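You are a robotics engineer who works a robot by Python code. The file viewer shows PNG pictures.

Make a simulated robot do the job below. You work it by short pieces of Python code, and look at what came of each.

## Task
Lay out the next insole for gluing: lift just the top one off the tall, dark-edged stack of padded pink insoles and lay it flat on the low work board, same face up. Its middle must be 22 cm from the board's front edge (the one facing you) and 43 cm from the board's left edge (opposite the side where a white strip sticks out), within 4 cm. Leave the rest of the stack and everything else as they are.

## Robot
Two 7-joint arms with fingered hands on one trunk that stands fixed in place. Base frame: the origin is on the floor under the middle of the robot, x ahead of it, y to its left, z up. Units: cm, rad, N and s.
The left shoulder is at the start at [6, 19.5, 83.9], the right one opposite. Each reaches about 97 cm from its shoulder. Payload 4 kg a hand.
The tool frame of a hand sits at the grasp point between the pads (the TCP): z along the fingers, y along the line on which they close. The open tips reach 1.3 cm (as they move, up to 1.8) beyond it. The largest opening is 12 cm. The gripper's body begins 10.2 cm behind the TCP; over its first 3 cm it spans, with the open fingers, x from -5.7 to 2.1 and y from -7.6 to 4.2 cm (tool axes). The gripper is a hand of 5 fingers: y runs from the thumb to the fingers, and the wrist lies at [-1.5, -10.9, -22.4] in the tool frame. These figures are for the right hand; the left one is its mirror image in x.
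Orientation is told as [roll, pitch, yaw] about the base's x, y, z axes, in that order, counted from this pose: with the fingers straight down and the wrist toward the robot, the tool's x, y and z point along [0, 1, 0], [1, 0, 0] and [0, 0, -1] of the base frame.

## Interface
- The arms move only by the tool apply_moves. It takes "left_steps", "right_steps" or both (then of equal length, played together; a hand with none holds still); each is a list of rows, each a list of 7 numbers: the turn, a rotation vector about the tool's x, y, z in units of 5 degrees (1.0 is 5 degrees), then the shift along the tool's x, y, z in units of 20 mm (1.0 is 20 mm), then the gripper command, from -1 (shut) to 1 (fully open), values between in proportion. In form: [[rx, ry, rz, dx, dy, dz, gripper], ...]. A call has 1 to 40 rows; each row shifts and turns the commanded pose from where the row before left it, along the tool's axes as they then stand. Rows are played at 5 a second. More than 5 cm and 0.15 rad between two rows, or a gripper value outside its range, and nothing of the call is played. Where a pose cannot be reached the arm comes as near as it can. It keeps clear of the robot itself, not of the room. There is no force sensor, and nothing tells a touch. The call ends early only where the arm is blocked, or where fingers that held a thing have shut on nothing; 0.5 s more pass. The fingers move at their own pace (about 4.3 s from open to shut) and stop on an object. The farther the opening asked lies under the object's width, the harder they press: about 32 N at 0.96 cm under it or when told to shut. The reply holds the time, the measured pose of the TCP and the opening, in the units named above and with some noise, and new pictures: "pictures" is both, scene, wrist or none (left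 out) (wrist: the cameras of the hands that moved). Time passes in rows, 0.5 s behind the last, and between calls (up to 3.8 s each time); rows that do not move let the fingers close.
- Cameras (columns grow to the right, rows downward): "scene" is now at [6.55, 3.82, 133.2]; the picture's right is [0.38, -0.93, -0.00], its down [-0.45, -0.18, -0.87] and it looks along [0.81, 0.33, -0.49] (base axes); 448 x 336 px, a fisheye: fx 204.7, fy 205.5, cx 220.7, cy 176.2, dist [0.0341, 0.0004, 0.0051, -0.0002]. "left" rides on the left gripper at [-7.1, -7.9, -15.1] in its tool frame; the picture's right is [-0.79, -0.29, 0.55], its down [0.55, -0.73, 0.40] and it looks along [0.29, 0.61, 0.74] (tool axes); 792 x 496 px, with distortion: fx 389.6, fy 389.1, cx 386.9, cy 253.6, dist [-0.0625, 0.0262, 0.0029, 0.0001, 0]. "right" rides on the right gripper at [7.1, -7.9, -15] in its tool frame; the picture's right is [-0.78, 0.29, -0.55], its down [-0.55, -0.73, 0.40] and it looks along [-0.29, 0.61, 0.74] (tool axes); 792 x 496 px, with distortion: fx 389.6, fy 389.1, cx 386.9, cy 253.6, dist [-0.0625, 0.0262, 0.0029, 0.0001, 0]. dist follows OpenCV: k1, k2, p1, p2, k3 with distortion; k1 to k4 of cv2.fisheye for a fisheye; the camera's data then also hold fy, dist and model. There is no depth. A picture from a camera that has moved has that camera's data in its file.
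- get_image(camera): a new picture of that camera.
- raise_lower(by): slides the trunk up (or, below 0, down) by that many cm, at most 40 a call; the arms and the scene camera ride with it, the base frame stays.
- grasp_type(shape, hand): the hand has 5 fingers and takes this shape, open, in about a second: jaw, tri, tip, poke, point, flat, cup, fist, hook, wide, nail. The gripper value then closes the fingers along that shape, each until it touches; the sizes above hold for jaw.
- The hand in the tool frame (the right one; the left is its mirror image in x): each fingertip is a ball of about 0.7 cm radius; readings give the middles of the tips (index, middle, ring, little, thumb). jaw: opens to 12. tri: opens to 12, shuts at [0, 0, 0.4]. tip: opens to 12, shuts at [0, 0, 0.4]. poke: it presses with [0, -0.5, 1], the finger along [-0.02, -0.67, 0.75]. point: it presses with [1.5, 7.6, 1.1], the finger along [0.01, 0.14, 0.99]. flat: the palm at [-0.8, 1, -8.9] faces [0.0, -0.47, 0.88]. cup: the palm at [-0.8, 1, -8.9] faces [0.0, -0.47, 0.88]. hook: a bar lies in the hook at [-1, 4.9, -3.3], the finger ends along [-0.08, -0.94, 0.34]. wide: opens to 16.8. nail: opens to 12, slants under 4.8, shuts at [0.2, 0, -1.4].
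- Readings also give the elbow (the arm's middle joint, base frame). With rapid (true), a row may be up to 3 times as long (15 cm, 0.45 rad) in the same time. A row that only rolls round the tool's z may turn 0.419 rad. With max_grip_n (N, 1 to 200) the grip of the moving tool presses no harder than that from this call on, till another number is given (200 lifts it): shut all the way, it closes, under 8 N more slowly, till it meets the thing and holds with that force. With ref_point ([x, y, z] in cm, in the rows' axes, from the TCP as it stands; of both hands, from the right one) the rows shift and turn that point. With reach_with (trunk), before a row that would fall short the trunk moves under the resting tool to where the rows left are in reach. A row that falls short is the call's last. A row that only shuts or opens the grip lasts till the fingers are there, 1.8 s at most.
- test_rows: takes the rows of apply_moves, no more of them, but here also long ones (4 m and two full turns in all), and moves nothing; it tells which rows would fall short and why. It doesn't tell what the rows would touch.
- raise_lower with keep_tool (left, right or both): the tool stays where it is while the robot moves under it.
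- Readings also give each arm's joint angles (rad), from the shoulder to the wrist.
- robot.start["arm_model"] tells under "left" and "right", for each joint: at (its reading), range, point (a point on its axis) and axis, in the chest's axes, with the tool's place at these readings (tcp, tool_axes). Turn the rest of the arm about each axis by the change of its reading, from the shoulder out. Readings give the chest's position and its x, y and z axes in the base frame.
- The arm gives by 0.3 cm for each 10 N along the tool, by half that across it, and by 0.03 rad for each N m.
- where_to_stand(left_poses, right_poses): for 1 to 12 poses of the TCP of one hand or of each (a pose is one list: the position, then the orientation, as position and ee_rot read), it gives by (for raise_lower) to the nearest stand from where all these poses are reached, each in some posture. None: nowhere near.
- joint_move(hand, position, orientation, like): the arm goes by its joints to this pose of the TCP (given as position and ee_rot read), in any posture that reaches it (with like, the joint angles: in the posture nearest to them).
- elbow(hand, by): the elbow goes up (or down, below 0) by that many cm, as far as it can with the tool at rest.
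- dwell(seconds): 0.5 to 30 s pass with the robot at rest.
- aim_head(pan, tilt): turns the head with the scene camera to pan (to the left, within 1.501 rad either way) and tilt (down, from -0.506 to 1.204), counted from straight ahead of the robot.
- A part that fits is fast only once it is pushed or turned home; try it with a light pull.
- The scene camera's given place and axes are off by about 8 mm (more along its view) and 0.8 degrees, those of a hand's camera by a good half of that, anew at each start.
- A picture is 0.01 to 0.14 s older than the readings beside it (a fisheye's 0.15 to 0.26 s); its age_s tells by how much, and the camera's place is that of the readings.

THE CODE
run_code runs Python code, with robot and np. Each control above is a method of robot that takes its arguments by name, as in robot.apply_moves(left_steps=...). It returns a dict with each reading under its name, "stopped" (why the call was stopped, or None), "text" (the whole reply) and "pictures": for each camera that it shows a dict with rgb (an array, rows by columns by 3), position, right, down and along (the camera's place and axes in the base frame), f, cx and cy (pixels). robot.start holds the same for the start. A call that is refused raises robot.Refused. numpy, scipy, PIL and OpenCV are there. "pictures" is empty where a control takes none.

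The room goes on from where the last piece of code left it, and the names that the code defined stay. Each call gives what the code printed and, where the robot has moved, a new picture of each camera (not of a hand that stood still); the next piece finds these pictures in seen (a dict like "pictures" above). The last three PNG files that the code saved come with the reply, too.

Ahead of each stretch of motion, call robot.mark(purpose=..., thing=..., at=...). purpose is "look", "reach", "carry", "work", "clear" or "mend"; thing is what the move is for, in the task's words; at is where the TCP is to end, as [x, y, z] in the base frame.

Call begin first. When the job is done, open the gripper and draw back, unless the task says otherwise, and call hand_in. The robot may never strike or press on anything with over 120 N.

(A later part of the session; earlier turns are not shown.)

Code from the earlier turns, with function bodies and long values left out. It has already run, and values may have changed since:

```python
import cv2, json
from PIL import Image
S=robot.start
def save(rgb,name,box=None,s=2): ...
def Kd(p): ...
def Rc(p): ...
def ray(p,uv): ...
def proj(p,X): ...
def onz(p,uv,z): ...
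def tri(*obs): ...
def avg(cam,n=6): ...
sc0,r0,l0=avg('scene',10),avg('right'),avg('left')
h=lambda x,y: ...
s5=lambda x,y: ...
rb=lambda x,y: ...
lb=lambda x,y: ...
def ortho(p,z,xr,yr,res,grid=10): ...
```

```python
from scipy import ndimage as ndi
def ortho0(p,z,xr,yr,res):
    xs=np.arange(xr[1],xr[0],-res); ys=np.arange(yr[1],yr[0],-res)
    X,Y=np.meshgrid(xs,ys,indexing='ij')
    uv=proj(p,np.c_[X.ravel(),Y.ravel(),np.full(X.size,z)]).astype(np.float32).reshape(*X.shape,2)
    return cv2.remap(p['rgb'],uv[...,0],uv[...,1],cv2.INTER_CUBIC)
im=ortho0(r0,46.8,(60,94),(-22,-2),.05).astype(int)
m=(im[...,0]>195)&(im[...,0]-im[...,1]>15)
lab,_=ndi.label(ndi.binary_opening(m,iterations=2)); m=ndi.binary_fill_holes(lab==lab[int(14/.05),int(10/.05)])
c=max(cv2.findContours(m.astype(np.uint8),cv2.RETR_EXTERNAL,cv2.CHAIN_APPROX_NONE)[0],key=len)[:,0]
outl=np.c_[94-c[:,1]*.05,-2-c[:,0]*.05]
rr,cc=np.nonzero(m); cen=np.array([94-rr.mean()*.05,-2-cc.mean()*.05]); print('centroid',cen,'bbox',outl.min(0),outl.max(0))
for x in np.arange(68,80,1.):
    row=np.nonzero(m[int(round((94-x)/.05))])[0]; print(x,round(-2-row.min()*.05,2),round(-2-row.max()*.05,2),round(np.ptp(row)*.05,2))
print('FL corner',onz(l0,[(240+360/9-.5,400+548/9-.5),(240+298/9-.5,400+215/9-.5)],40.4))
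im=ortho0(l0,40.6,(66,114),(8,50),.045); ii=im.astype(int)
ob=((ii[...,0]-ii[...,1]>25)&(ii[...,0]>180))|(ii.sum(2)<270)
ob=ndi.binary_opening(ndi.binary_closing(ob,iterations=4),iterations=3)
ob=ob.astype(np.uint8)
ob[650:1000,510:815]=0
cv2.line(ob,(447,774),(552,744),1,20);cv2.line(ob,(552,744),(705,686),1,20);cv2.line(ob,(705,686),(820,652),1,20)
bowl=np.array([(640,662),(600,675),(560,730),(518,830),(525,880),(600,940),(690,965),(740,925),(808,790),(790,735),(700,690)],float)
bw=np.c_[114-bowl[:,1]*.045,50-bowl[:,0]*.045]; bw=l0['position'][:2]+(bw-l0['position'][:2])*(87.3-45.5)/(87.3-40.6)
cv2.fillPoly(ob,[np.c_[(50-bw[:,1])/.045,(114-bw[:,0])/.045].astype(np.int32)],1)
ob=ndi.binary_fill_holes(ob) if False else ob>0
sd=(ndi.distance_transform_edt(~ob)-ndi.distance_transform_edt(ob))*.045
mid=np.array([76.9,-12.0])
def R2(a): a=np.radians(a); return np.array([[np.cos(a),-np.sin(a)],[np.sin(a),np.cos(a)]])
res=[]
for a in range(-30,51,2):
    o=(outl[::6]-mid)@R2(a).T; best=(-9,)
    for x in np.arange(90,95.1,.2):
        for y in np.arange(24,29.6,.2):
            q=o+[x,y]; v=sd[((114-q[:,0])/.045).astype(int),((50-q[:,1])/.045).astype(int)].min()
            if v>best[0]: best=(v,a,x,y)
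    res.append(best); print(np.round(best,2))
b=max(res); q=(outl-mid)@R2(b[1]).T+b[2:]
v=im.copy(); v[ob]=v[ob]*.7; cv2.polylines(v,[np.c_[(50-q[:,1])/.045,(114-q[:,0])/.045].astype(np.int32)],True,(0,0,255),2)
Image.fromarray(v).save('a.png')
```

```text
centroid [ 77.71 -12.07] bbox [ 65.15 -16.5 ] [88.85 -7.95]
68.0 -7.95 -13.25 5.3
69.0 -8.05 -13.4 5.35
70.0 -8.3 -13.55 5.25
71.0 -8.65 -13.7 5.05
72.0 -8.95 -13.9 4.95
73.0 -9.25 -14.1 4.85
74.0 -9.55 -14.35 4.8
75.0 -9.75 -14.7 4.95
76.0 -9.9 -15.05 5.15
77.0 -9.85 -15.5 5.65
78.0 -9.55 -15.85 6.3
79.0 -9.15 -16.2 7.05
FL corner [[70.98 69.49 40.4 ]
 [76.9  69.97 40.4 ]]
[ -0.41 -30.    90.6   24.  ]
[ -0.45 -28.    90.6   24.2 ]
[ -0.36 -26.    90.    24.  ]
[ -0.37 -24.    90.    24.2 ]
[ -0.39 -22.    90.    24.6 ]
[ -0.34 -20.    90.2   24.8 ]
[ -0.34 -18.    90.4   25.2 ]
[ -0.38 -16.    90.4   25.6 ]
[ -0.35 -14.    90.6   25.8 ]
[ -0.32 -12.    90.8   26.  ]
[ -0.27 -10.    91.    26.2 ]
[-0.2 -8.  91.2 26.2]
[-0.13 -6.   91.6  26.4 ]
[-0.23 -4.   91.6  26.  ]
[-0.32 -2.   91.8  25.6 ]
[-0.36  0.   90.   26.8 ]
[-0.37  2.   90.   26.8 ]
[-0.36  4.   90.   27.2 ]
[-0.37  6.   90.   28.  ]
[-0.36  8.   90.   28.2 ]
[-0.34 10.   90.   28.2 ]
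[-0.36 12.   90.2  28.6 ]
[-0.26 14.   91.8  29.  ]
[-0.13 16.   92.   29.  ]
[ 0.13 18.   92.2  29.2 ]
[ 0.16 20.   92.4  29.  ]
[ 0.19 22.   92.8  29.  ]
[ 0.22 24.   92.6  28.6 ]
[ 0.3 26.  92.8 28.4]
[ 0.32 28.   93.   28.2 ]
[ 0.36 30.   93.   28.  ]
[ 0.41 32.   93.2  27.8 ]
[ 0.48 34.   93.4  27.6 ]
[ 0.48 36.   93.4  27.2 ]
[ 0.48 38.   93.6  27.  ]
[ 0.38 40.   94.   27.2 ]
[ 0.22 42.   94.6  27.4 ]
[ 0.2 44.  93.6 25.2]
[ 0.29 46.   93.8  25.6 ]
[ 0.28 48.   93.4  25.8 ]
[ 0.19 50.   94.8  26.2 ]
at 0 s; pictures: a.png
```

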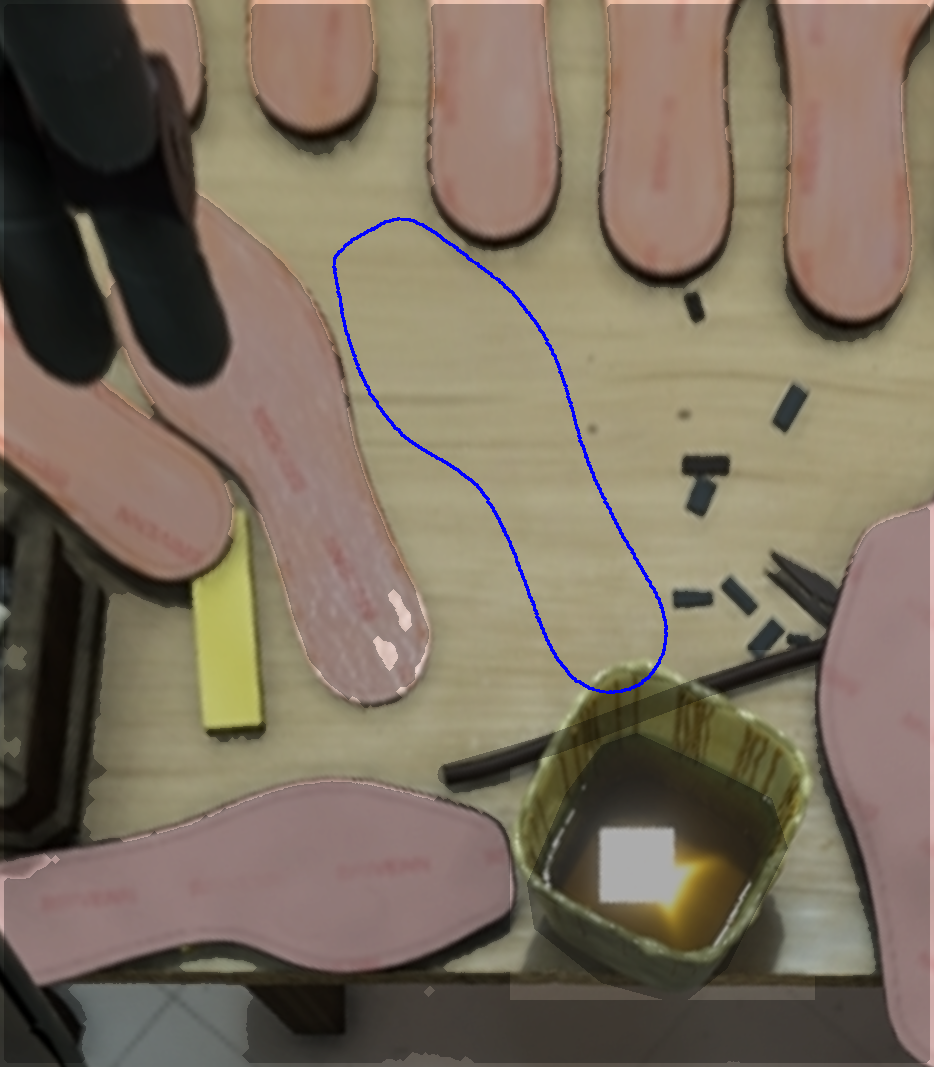

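```python
from scipy.spatial.transform import Rotation as Rot
from scipy.optimize import least_squares
R0=np.array([[0,1,0],[1,0,0],[0,0,-1.]]).T
def Rof(rpy): return Rot.from_euler('xyz',rpy).as_matrix()@R0
def rpy(R): return Rot.from_matrix(R@R0.T).as_euler('xyz')
def RL(psi,a,roll=0): return Rot.from_euler('z',psi,degrees=True).as_matrix()@Rot.from_euler('x',roll,degrees=True).as_matrix()@Rot.from_euler('y',-a,degrees=True).as_matrix()@Rof([0,0,-np.pi/2])
AM=S['arm_model']
def fk(hand,q,chest):
    M=AM[hand]; R=np.eye(3); t=np.zeros(3); pts=[]
    for i in range(7):
        p=np.array(M['point'][i]); ax=np.array(M['axis'][i]); pts.append(R@p+t+chest)
        Ri=Rot.from_rotvec(ax/np.linalg.norm(ax)*(q[i]-M['at'][i])).as_matrix()
        t=R@(p-Ri@p)+t; R=R@Ri
    return R@np.array(M['tcp'])+t+chest, R@np.array(M['tool_axes']).T, np.array(pts)
q=np.array(AM['left']['at'])
for e in(.035,.2,.4,.6,.8,1.0):
    q[3]=e; P=fk('left',q,np.zeros(3))[2]; print(e,np.linalg.norm(P[5]-P[1]).round(2))
for a in(15,20,25,30,35,40,45):
    out=[]
    for back in(3.2,4.5,6):
        P=np.r_[np.array([93.4,27.6])+R2(34)@[-back,.13+(back-3.2)*.25],41.0]
        r=robot.where_to_stand(left_poses=[list(P)+list(rpy(RL(20,a)))])
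        w=P+RL(20,a)@[1.5,-10.9,-22.4]
        out.append((r.get('by'),round(float(np.hypot(w[0]-5.9,w[1]-19.4)),1)))
    print(a,out,(P+RL(20,a)@[-7.1,-7.9,-15.1]))
print(r['text'])
save(sc0['rgb'],'a.png',(215,230,275,280),16)
save(l0['rgb'],'b.png',(470,180,630,330),6)
```

```text
0.035 71.11
0.2 71.85
0.4 72.09
0.6 71.61
0.8 70.42
1.0 68.52
15 [(None, 78.5), (None, 77.1), (None, 75.6)] [75.14 28.67 53.75]
20 [(None, 76.6), (None, 75.3), (None, 73.7)] [74.14 28.31 52.76]
25 [(None, 74.7), (None, 73.4), (None, 71.9)] [73.22 27.97 51.68]
30 [(None, 73.0), (None, 71.7), (None, 70.1)] [72.39 27.67 50.53]
35 [(None, 71.3), (None, 70.0), (-20.0, 68.4)] [71.66 27.41 49.3 ]
40 [(None, 69.7), (-20.0, 68.4), (-20.0, 66.8)] [71.03 27.18 48.  ]
45 [(-20.0, 68.2), (-20.0, 66.9), (-20.0, 65.3)] [70.51 26.99 46.66]
by: -20.0
at 0 s; pictures: scene, a.png, b.png
```

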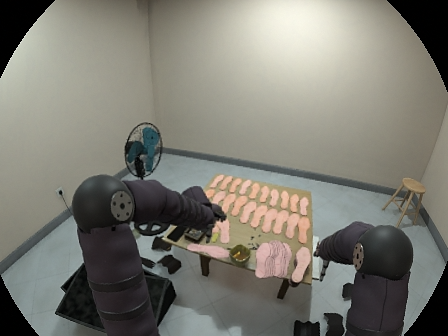

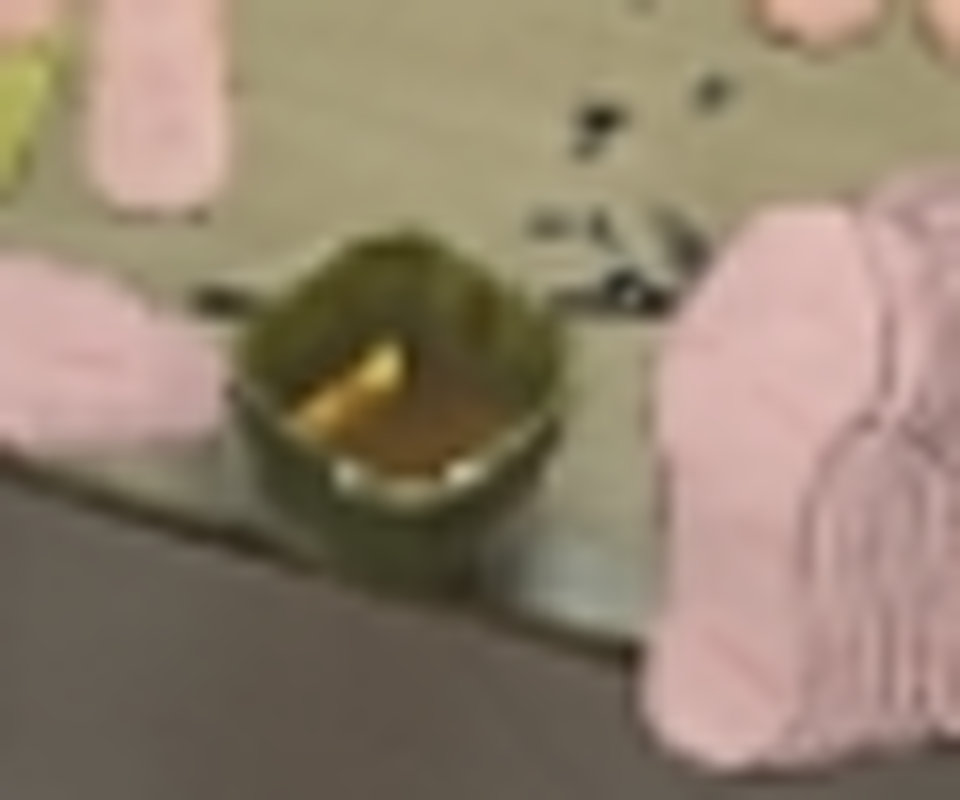

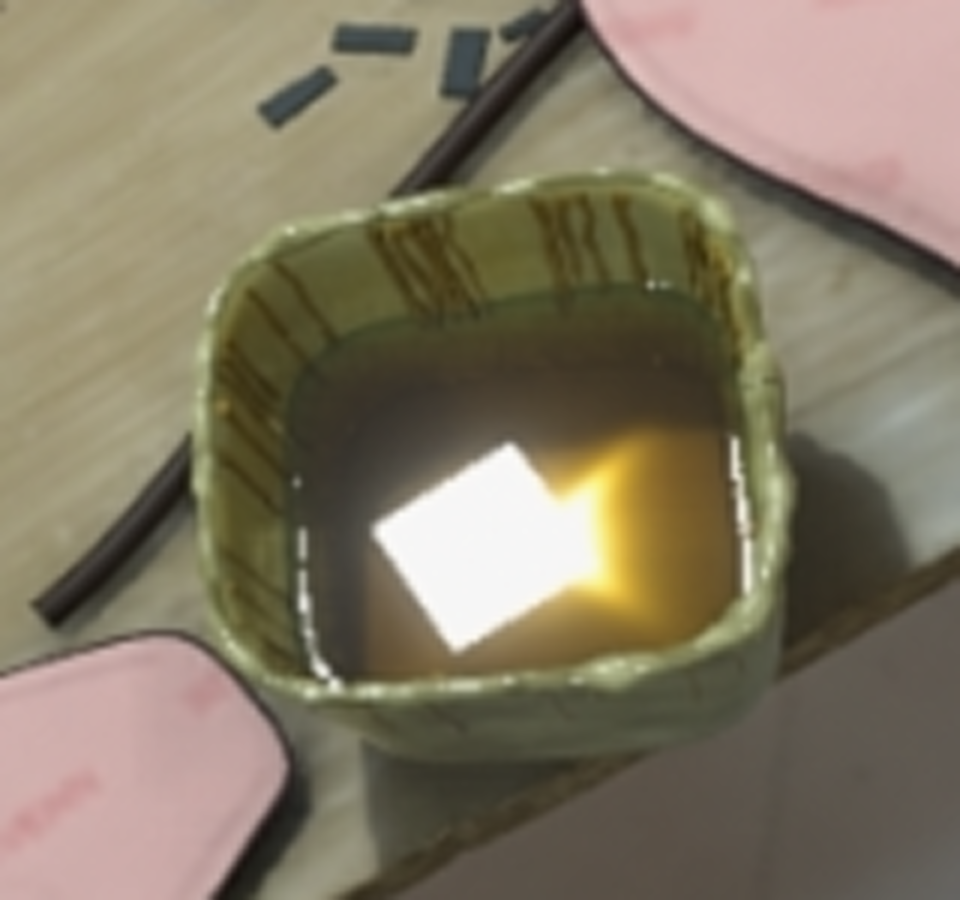

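```python
from scipy.spatial.transform import Slerp
last=S
def pose(hand,r=None):
    r=r or last; return np.array(r[hand+'_position'],float),Rof(r[hand+'_ee_rot'])
def rows_from(P,Rs,G):
    out=[]
    for i in range(1,len(P)):
        rv=Rot.from_matrix(Rs[i-1].T@Rs[i]).as_rotvec(degrees=True)/5
        out.append([*map(float,rv),*map(float,Rs[i-1].T@(P[i]-P[i-1])/2),float(G[i])])
    return out
def ease(n): t=np.linspace(0,1,n+1); return t*t*(3-2*t)
def line(p0,Ra,p1,Rb,n,g0,g1):
    s=ease(n); P=p0+np.outer(s,np.array(p1)-p0); Rs=Slerp([0,1],Rot.from_matrix([Ra,Rb]))(s).as_matrix()
    return rows_from(P,Rs,g0+(g1-g0)*s)
gw=lambda w:2*w/12-1
Lr=line(*pose('left'),[69.5,-10.8,72.2],RL(-14,35),21,1,gw(7.2))
Rr=line(*pose('right'),[65,-35,65],Rof([0,0,np.radians(68)]),14,1,1)+[[0,0,0,0,0,0,1]]*7
print(robot.test_rows(left_steps=Lr,right_steps=Rr)['text'])
print(robot.where_to_stand(left_poses=[[72,-11.4,46.7,*rpy(RL(-14,35))],[87,25.5,41.5,*rpy(RL(18,36))]])['text'])
```

```text
every row is in reach
left fingertips at the last pose, as now bent (base frame): [[67.7, -17.3, 71.5], [69.0, -17.6, 72.5], [70.1, -18.0, 73.9], [70.2, -18.1, 76.2], [71.2, -4.4, 72.1]]
right fingertips at the last pose, as now bent (base frame): [[66.9, -28.5, 64.6], [68.4, -29.2, 64.6], [70.1, -29.7, 65.1], [71.5, -30.2, 66.9], [62.4, -41.2, 64.9]]
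by: -20.0
at 0 s; pictures: scene
```

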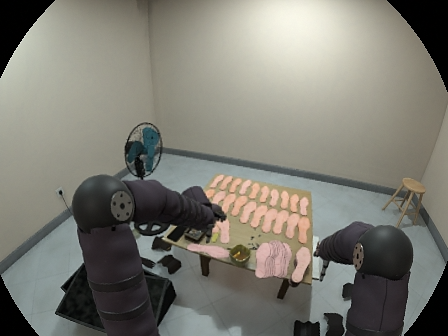

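```python
robot.mark(purpose="reach",thing="top insole of the tall dark-edged stack",at=[72,-11.4,46.7])
r=robot.grasp_type(shape='tip',hand='left'); print(r['left_fingertips'],r['left_width'],r['left_position'])
last=robot.apply_moves(left_steps=Lr,right_steps=Rr); print(last['text'])
sc1,r1,l1=avg('scene',8),avg('right'),avg('left'); st1=last
```

```text
[[0.06, 6.63, 0.51], [0.79, -0.71, -5.39], [2.46, -1.2, -6.03], [3.78, -1.17, -6.8], [0.0, -6.7, 0.13]] 11.96 [61.43, 29.48, 72.22]
t: 6.2
left_position: [69.46, -10.77, 72.28]
left_ee_rot: [0.612, -0.003, -1.815]
left_width: 7.24
left_shape: tip
left_fingertips: [[-0.06, 4.31, 0.52], [0.91, -0.68, -5.69], [2.34, -1.03, -6.54], [3.73, -1.04, -7.33], [0.0, -4.35, 0.26]]
left_joint angles: [-0.695, 0.853, -0.569, 1.681, -1.716, -0.707, 0.283]
left_elbow: [29.58, 10.77, 109.19]
right_position: [64.91, -35.01, 65.06]
right_ee_rot: [-0.001, -0.001, 1.182]
right_width: 12.01
right_shape: jaw
right_fingertips: [[0.6, 6.66, 0.54], [-1.1, 6.8, 0.53], [-2.87, 6.84, -0.04], [-4.3, 6.91, -1.79], [0.0, -6.68, 0.13]]
right_joint angles: [0.73, 0.789, 0.74, 1.316, -0.243, 1.004, -1.323]
right_elbow: [27.58, -42.51, 99.6]
left joints allow a turn about the tool's z of: [4.363, -1.92]
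right joints allow a turn about the tool's z of: [4.014, -1.222]
trunk travel left (down, up): [-26.1, 32.9]
chest position: [0.17, -0.1, 83.86]
chest axes: [[1.0, 0.0, -0.0024], [0.0, 1.0, 0.0012], [0.0024, -0.0012, 1.0]]
head pan, tilt: [0.384, 0.508]
at 6 s; pictures: scene, right, left
```

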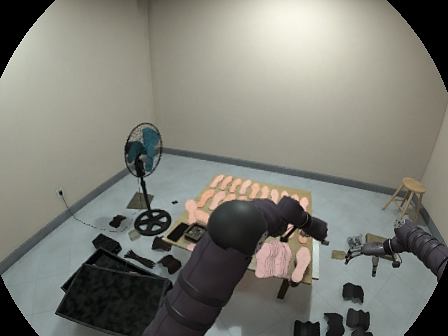

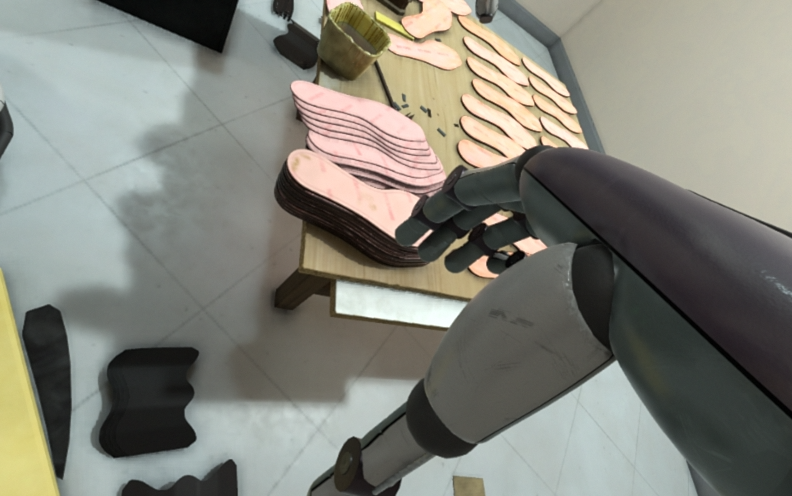

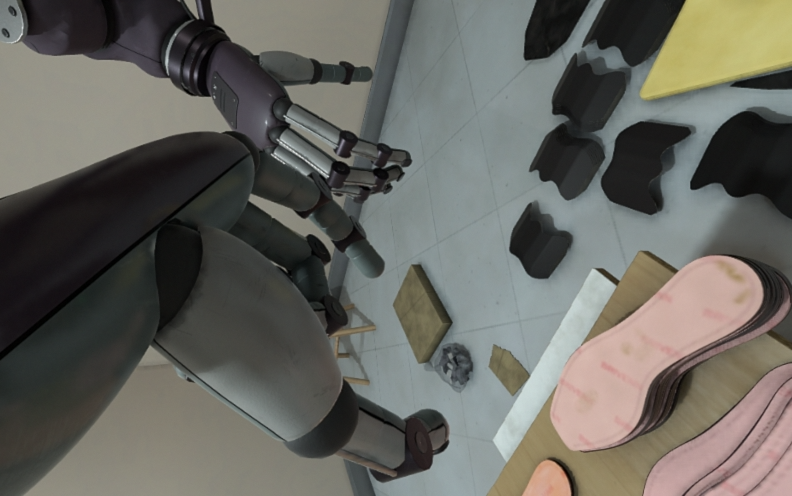

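```python
def gam(a,g=.55): return (255*(a/255.)**g).astype(np.uint8)
save(gam(r1['rgb'],.7),'a.png',(250,0,490,290),4)
save(gam(l1['rgb'],.7),'b.png',(520,230,792,480),4)
Image.fromarray(ortho(sc1,40.4,(55,175),(-30,90),.11)).save('c.png')
```

```text
at 6 s; pictures: a.png, b.png, c.png
```

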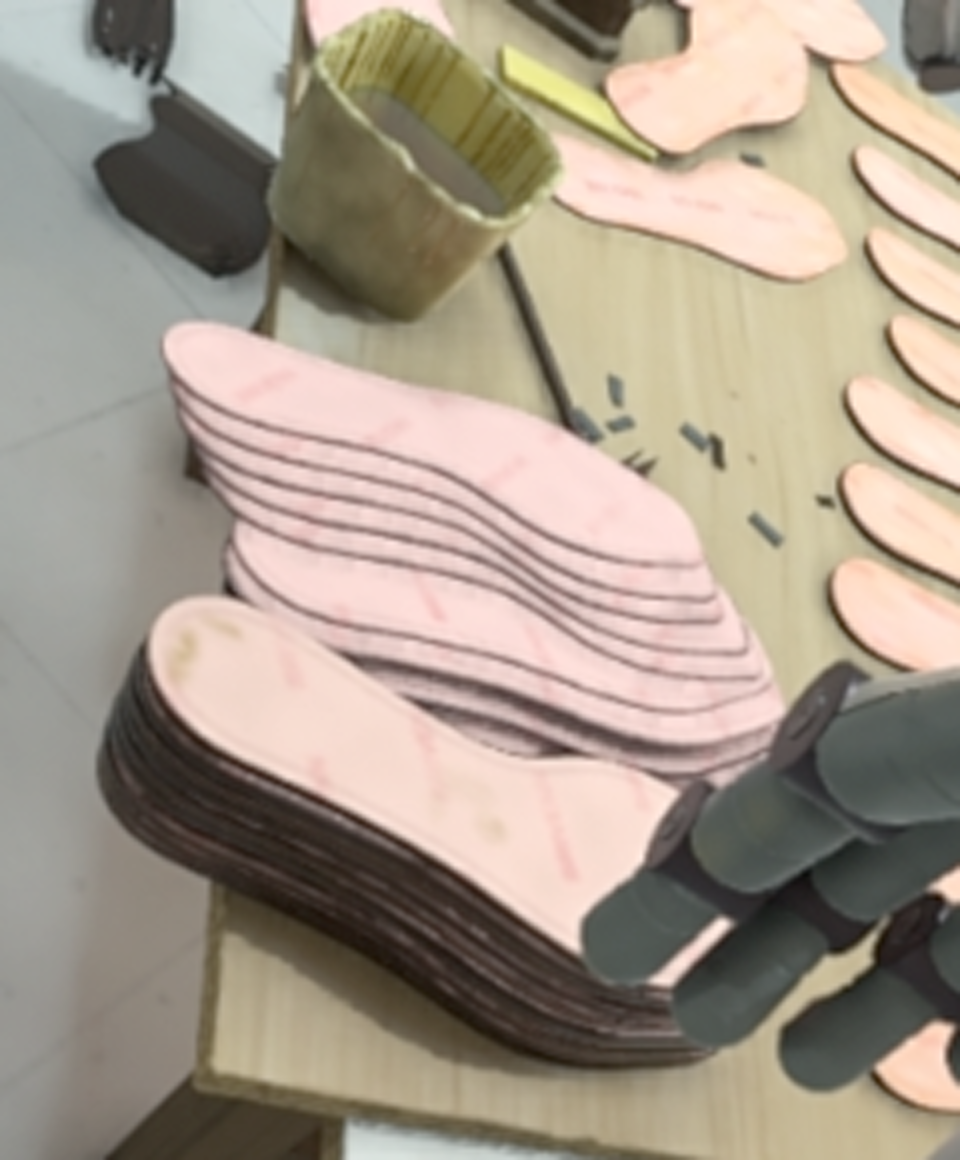

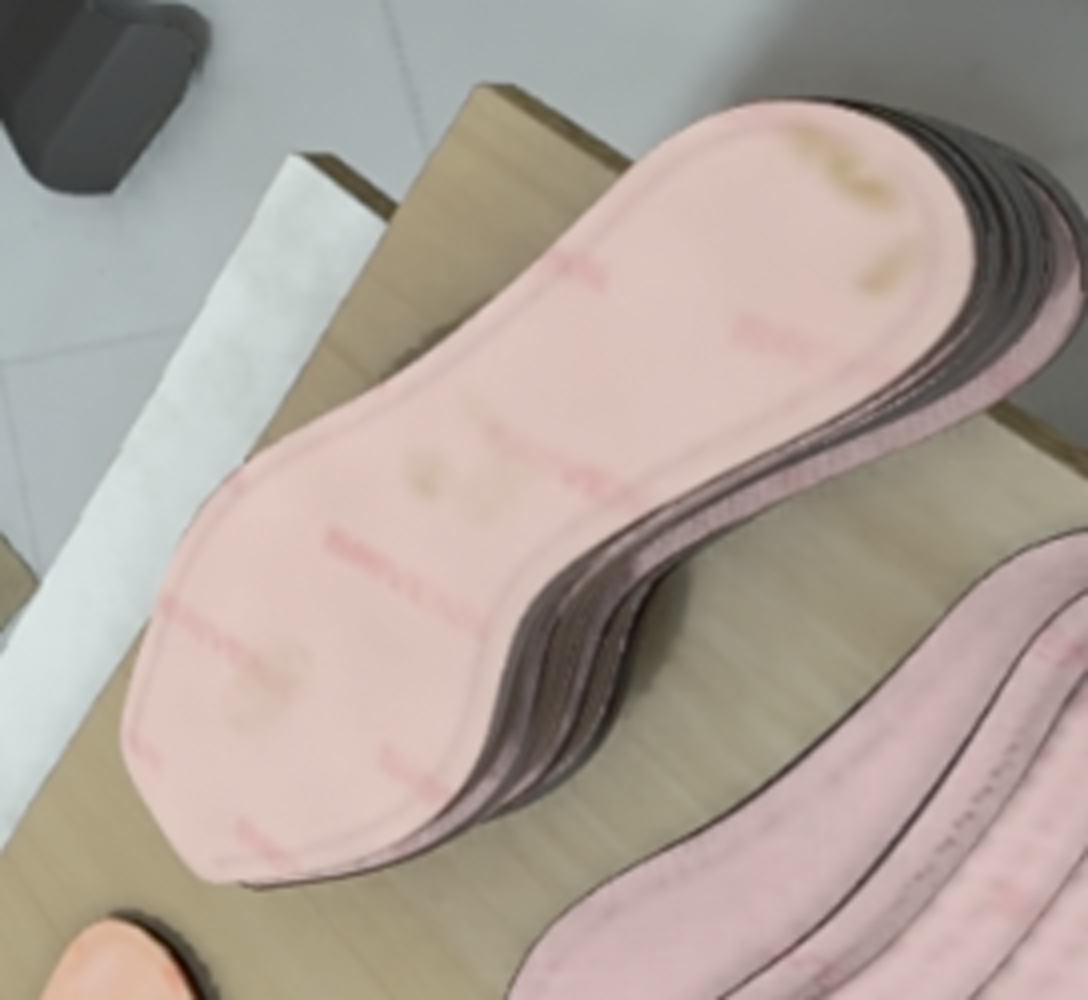

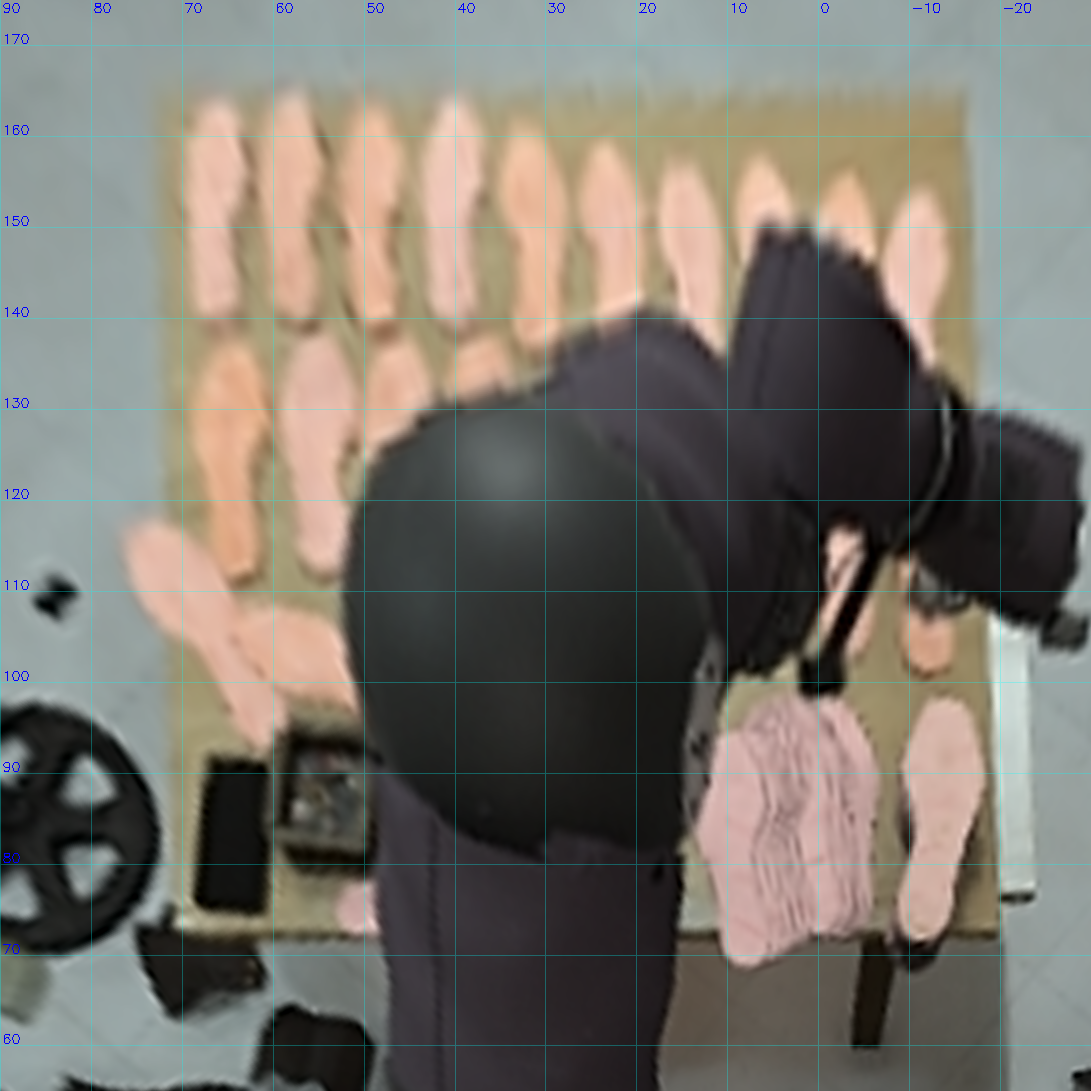

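```python
r1b=lambda x,y:((x+.5)/4-.5+250,(y+.5)/4-.5)
l1b=lambda x,y:((x+.5)/4-.5+520,(y+.5)/4-.5+230)
l0b=lambda x,y:((x+.5)/6-.5+470,(y+.5)/6-.5+180)
print('spot',tri((r0,rb(600,487)),(r1,r1b(490,828)),(l1,l1b(424,480))))
print('heel spot',tri((r0,rb(200,718)),(r1,r1b(232,632)),(l1,l1b(876,284))))
print('text end',tri((r0,rb(690,418)),(r1,r1b(572,878)),(l1,l1b(328,538))))
print('FR',tri((r0,rb(655,933)),(r1,r1b(212,1070)),(l1,l1b(484,85))))
print('strip',tri((r0,rb(846,848)),(l1,l1b(294,154))))
print('bowl rim right corner',tri((l0,l0b(712,200)),(r1,r1b(492,225))))
print('bowl rim bump',tri((l0,l0b(762,370)),(r1,r1b(402,160))),tri((l0,l0b(785,490)),(r1,r1b(402,160))))
print('bowl rim left corner',tri((l0,l0b(240,660)),(r1,r1b(392,12))))
print('fan heel',tri((l0,h(1415,540)),(r1,r1b(165,335))),'fan toe',tri((l0,h(1150,259)),(r1,r1b(703,560)),(r0,h(315,113))))
for z in(0,20,30,40): print(z,onz(l1,[(641,96),(790,62),(688,0)],z).round(0).tolist(),onz(r1,[(0,268),(55,494)],z).round(0).tolist())
print(tri((l0,h(1032,285)),(r1,r1b(766,528)),(r0,h(271,18))),tri((l0,h(1039,392)),(r1,r1b(616,390)),(r0,h(60,15))))
```

```text
spot (array([ 75.84, -12.93,  46.82]), [0.27, 0.07, 0.31])
heel spot (array([67.16, -9.08, 46.72]), [0.3, 0.12, 0.43])
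text end (array([ 78.68, -13.81,  46.88]), [0.28, 0.12, 0.37])
FR (array([ 69.95, -19.87,  40.62]), [0.41, 0.12, 0.52])
strip (array([ 74.31, -23.29,  40.81]), [0.41, 0.41])
bowl rim right corner (array([75.63, 14.86, 47.38]), [0.28, 0.28])
bowl rim bump (array([72.03, 16.12, 47.34]), [0.04, 0.04]) (array([71.36, 16.87, 46.55]), [0.92, 0.92])
bowl rim left corner (array([71.96, 26.14, 47.25]), [0.54, 0.54])
fan heel (array([65.96,  8.84, 40.99]), [0.21, 0.21]) fan toe (array([89.57,  8.02, 42.61]), [0.1, 0.18, 0.24])
0 [[55.0, -57.0, 0.0], [45.0, -37.0, 0.0], [37.0, -58.0, 0.0]] [[34.0, -12.0, 0.0], [50.0, -44.0, 0.0]]
20 [[55.0, -43.0, 20.0], [48.0, -28.0, 20.0], [42.0, -44.0, 20.0]] [[39.0, -19.0, 20.0], [52.0, -43.0, 20.0]]
30 [[56.0, -36.0, 30.0], [50.0, -23.0, 30.0], [45.0, -37.0, 30.0]] [[42.0, -22.0, 30.0], [52.0, -42.0, 30.0]]
40 [[56.0, -29.0, 40.0], [51.0, -19.0, 40.0], [47.0, -29.0, 40.0]] [[44.0, -26.0, 40.0], [53.0, -42.0, 40.0]]
(array([95.34, 14.46, 40.87]), [0.07, 0.12, 0.16]) (array([86.87, 18.81, 40.77]), [0.08, 0.14, 0.18])
at 6 s; pictures: none, as the robot has not moved
```

```python
last=robot.raise_lower(by=-20); print(last['text'])
sc2,r2,l2=avg('scene',8),avg('right',10),avg('left',10); st2=last
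save(gam(r2['rgb'],.6),'a.png',(300,0,620,240),4)
save(gam(l2['rgb'],.6),'b.png',(320,200,720,496),3)
```

```text
t: 9.3
left_position: [69.59, -10.83, 52.4]
left_ee_rot: [0.612, -0.003, -1.815]
left_width: 7.24
left_shape: tip
left_fingertips: [[-0.06, 4.31, 0.52], [0.91, -0.68, -5.69], [2.34, -1.03, -6.54], [3.73, -1.04, -7.33], [0.0, -4.35, 0.26]]
left_joint angles: [-0.7, 0.859, -0.578, 1.676, -1.712, -0.714, 0.284]
left_elbow: [29.24, 10.64, 89.34]
right_position: [64.78, -34.8, 45.07]
right_ee_rot: [-0.001, -0.001, 1.182]
right_width: 12.01
right_shape: jaw
right_fingertips: [[0.6, 6.66, 0.54], [-1.1, 6.8, 0.53], [-2.87, 6.84, -0.04], [-4.3, 6.91, -1.79], [0.0, -6.68, 0.13]]
right_joint angles: [0.735, 0.792, 0.749, 1.316, -0.251, 1.004, -1.318]
right_elbow: [27.71, -42.57, 79.82]
trunk travel left (down, up): [-6.1, 52.9]
chest position: [0.24, -0.03, 64.0]
chest axes: [[1.0, 0.0, -0.0025], [0.0, 1.0, 0.0013], [0.0025, -0.0013, 1.0]]
head pan, tilt: [0.384, 0.508]
at 9 s; pictures: scene, right, left, a.png, b.png
```

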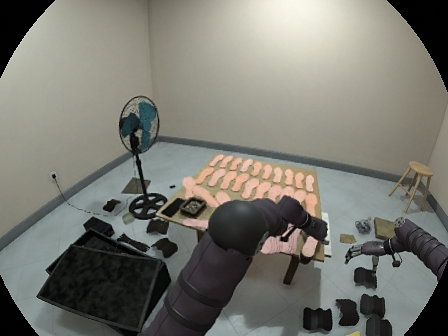

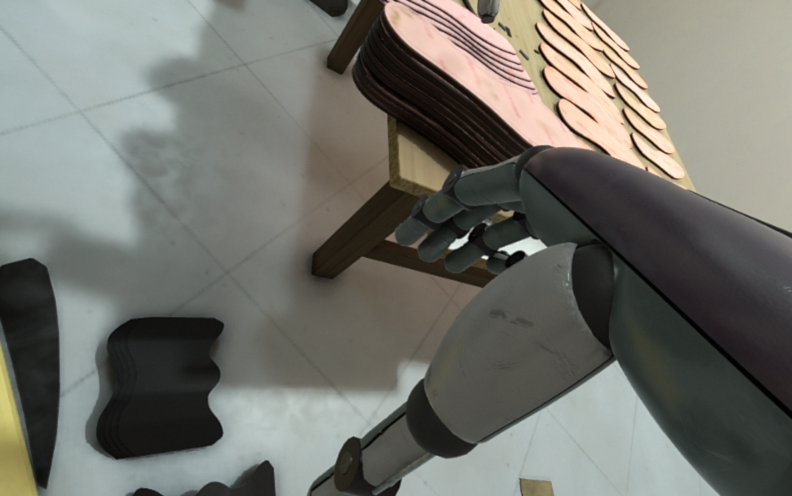

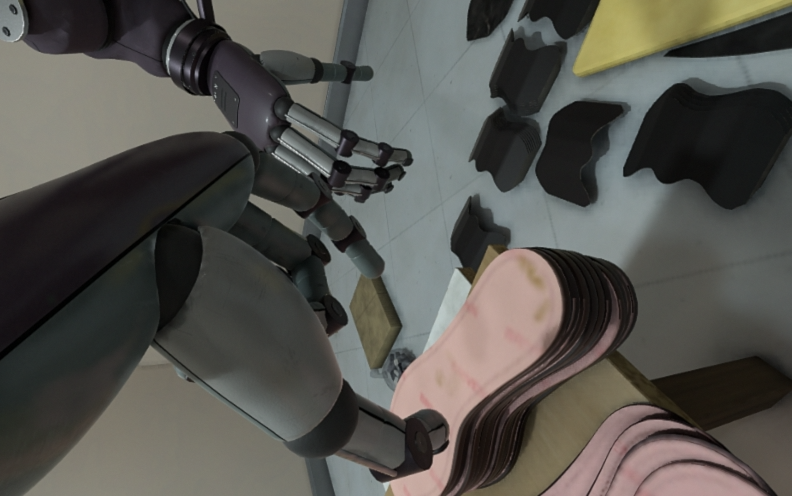

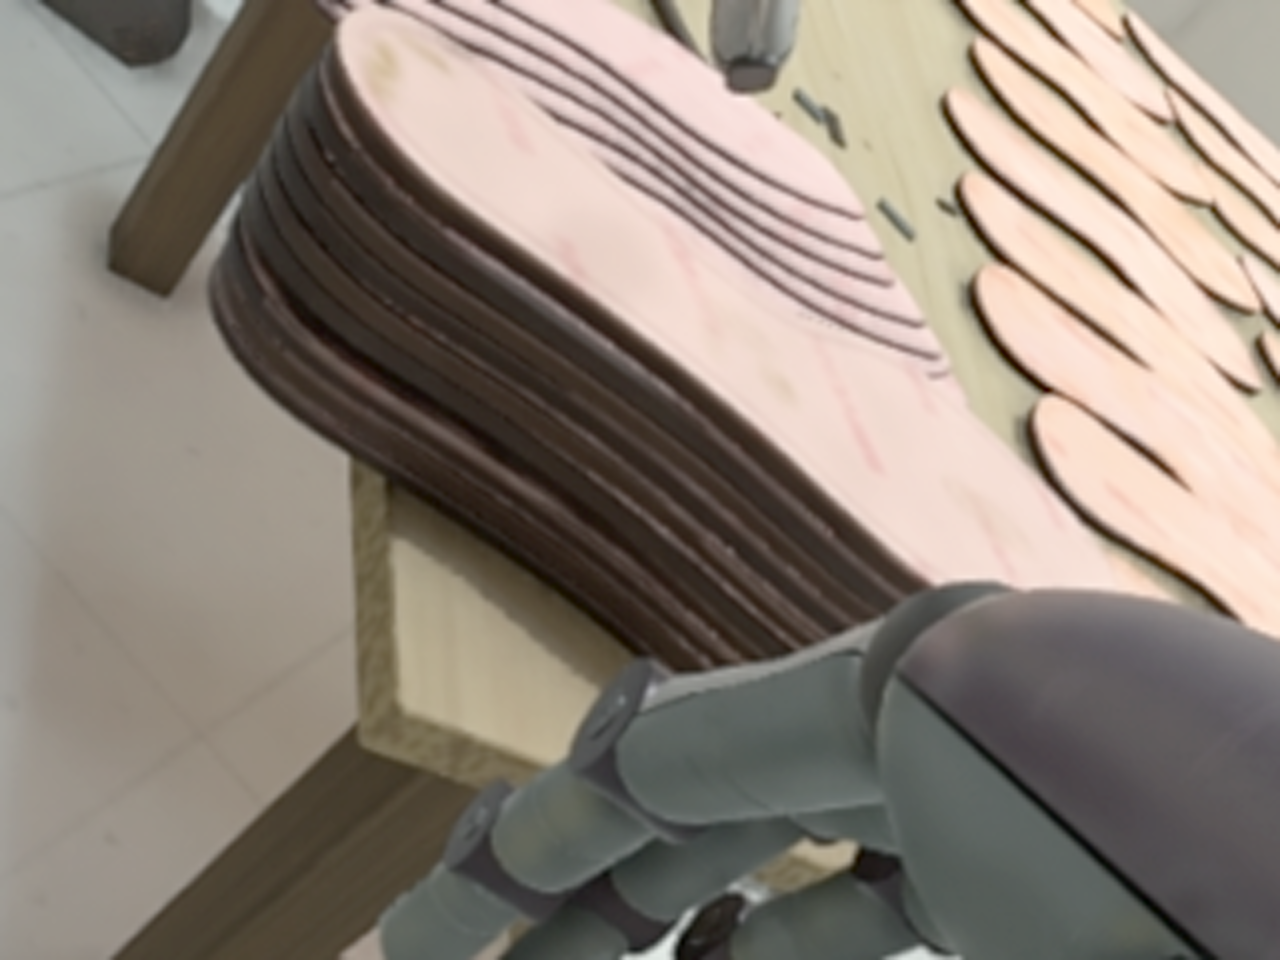

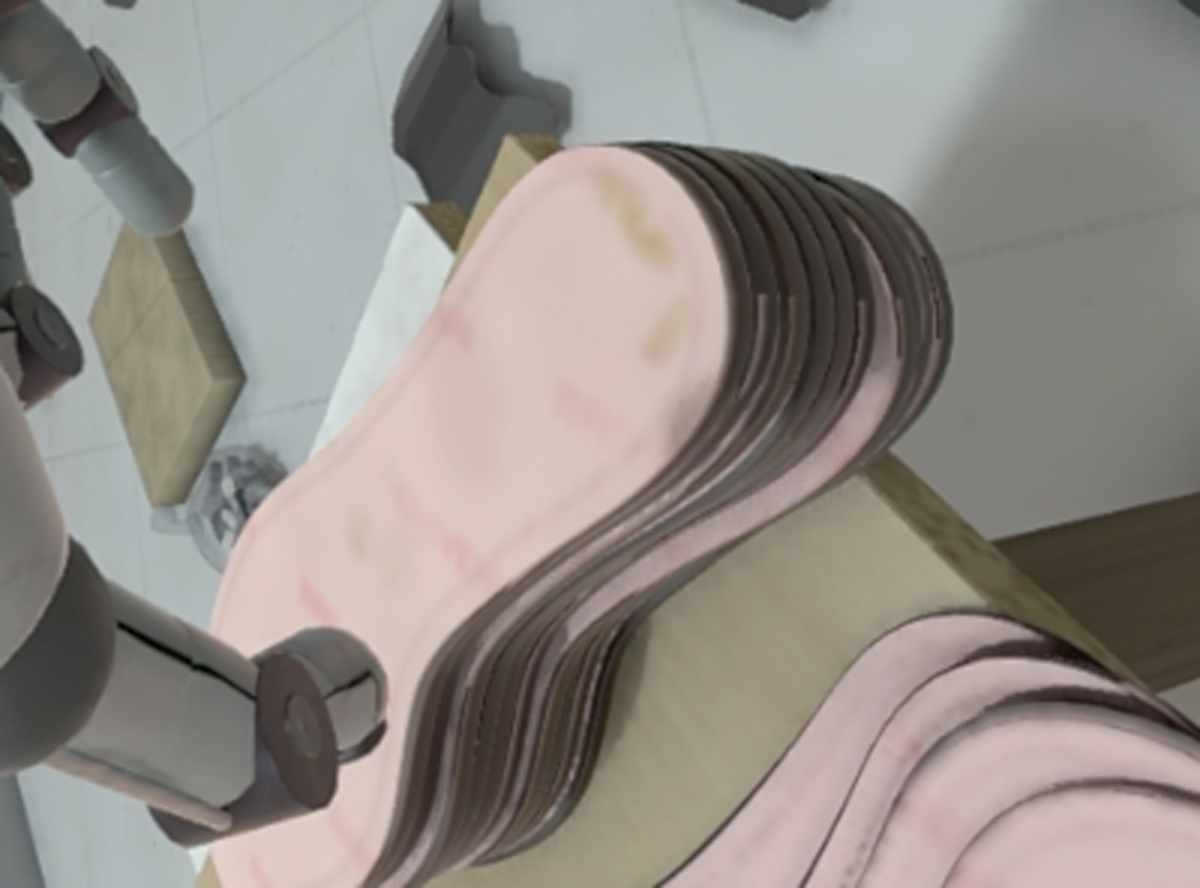

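```python
g=[robot.get_image(camera='left') for _ in range(6)]
print(g[0].keys()); print(np.array([x['pictures']['left']['position'] for x in g])); print(np.array([x['pictures']['left']['along'] for x in g])*100)
def zoom(p,box,s,g=.6,pts=(),circ=(),lines=()):
    im=cv2.resize(gam(p['rgb'],g)[box[1]:box[3],box[0]:box[2]],None,fx=s,fy=s,interpolation=cv2.INTER_CUBIC).copy()
    T=lambda uv:((np.array(uv)-box[:2]+.5)*s-.5)
    for X in pts:
        u=T(proj(p,X)[0]); cv2.drawMarker(im,tuple(int(round(v)) for v in u),(0,255,0),0,10,1)
    for X,rad in circ:
        d=np.array(X)-p['position']; d/=np.linalg.norm(d); a=np.cross(d,[0,0,1.]);a/=np.linalg.norm(a);b=np.cross(d,a); t=np.linspace(0,2*np.pi,40)
        cv2.polylines(im,[T(proj(p,X+rad*(np.outer(np.cos(t),a)+np.outer(np.sin(t),b)))).round().astype(np.int32)],True,(0,255,0),1,cv2.LINE_AA)
    for L in lines: cv2.polylines(im,[T(proj(p,L)).round().astype(np.int32)],False,(0,160,255),1,cv2.LINE_AA)
    return im
def tips(hand,r):
    p,R=pose(hand,r); return p+np.array(r[hand+'_fingertips'])@R.T
TL,TR=tips('left',st2),tips('right',st2); print(TL)
Image.fromarray(zoom(l2,(440,240,640,440),6,.5)).save('a.png')
Image.fromarray(zoom(r2,(345,0,525,150),7,.45,circ=[(TL[4],.7)])).save('b.png')
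Image.fromarray(zoom(l2,(300,50,480,490),3,.7,circ=[(t,.7) for t in list(TL[[0,4]])+list(TR)])).save('c.png')
```

```text
dict_keys(['stopped', 'text', 'taken', 'pictures'])
[[57.39  0.31 60.67]
 [57.39  0.31 60.67]
 [57.39  0.31 60.67]
 [57.39  0.31 60.67]
 [57.39  0.31 60.67]
 [57.39  0.31 60.67]]
[[ 48.92 -75.55 -43.59]
 [ 48.92 -75.55 -43.59]
 [ 48.92 -75.55 -43.59]
 [ 48.92 -75.55 -43.59]
 [ 48.92 -75.55 -43.59]
 [ 48.92 -75.55 -43.59]]
[[ 68.79 -15.07  51.95]
 [ 67.31  -9.54  57.58]
 [ 68.06  -9.37  59.09]
 [ 68.72  -9.52  60.54]
 [ 70.79  -6.65  52.17]]
at 9 s; pictures: a.png, b.png, c.png
```

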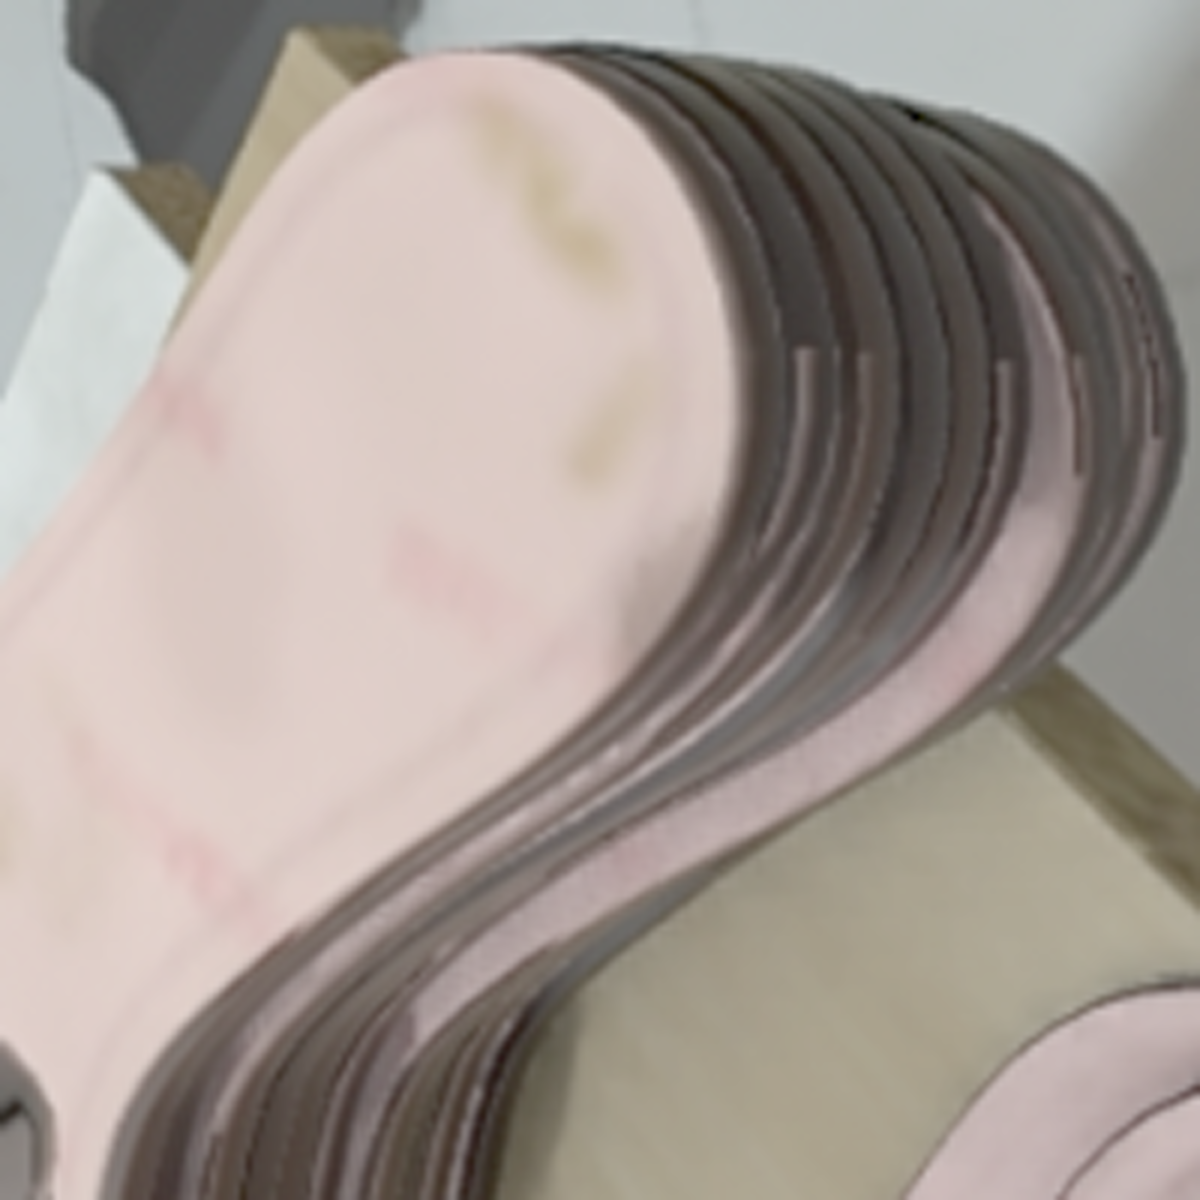

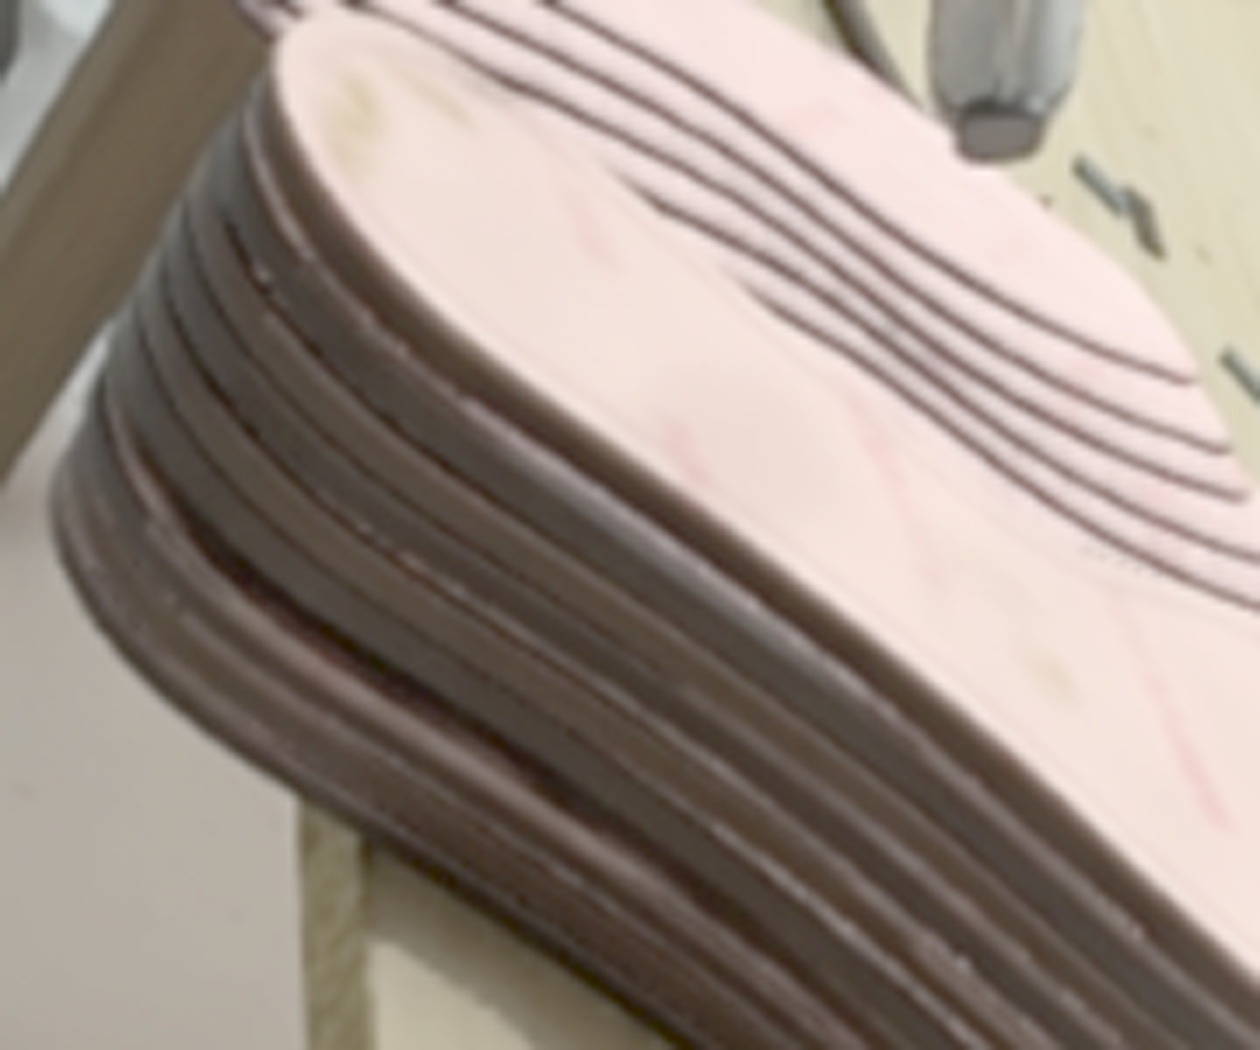

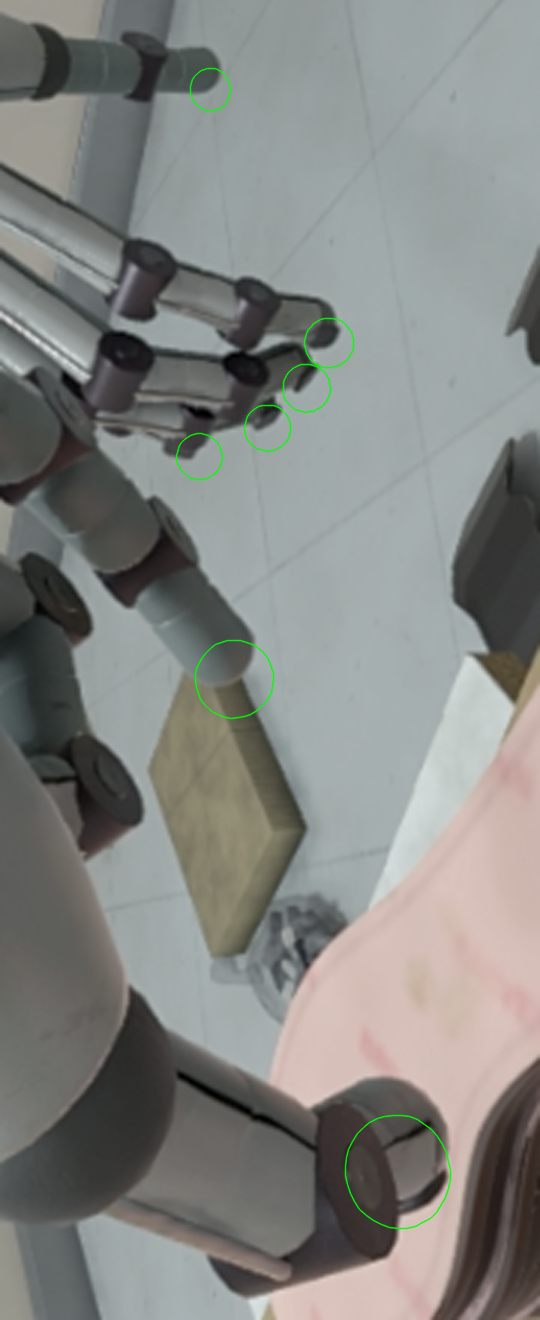

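```python
V={'l0':l0,'l1':l1,'l2':l2,'r0':r0,'r1':r1,'r2':r2}
def patch(p,c,half,res): return ortho0(p,c[2],(c[0]-half,c[0]+half),(c[1]-half,c[1]+half),res)
tiles=[ortho(V[k],46.8,(62,91),(-18,-6),.04,2) for k in('r0','r1','r2','l1','l2')]
Image.fromarray(np.hstack(tiles)).save('a.png')
tiles=[ortho(V[k],0,(20,170),(-130,70),.35,20) for k in('r0','r1','r2','l0','l1','l2')]
Image.fromarray(np.vstack([np.hstack(tiles[:3]),np.hstack(tiles[3:])])).save('b.png')
tiles=[ortho(V[k],40.6,(64,120),(-28,45),.13,10) for k in('r0','r1','r2','l0','l1','l2')]
Image.fromarray(np.vstack([np.hstack(tiles[:3]),np.hstack(tiles[3:])])).save('c.png')
```

```text
at 9 s; pictures: a.png, b.png, c.png
```

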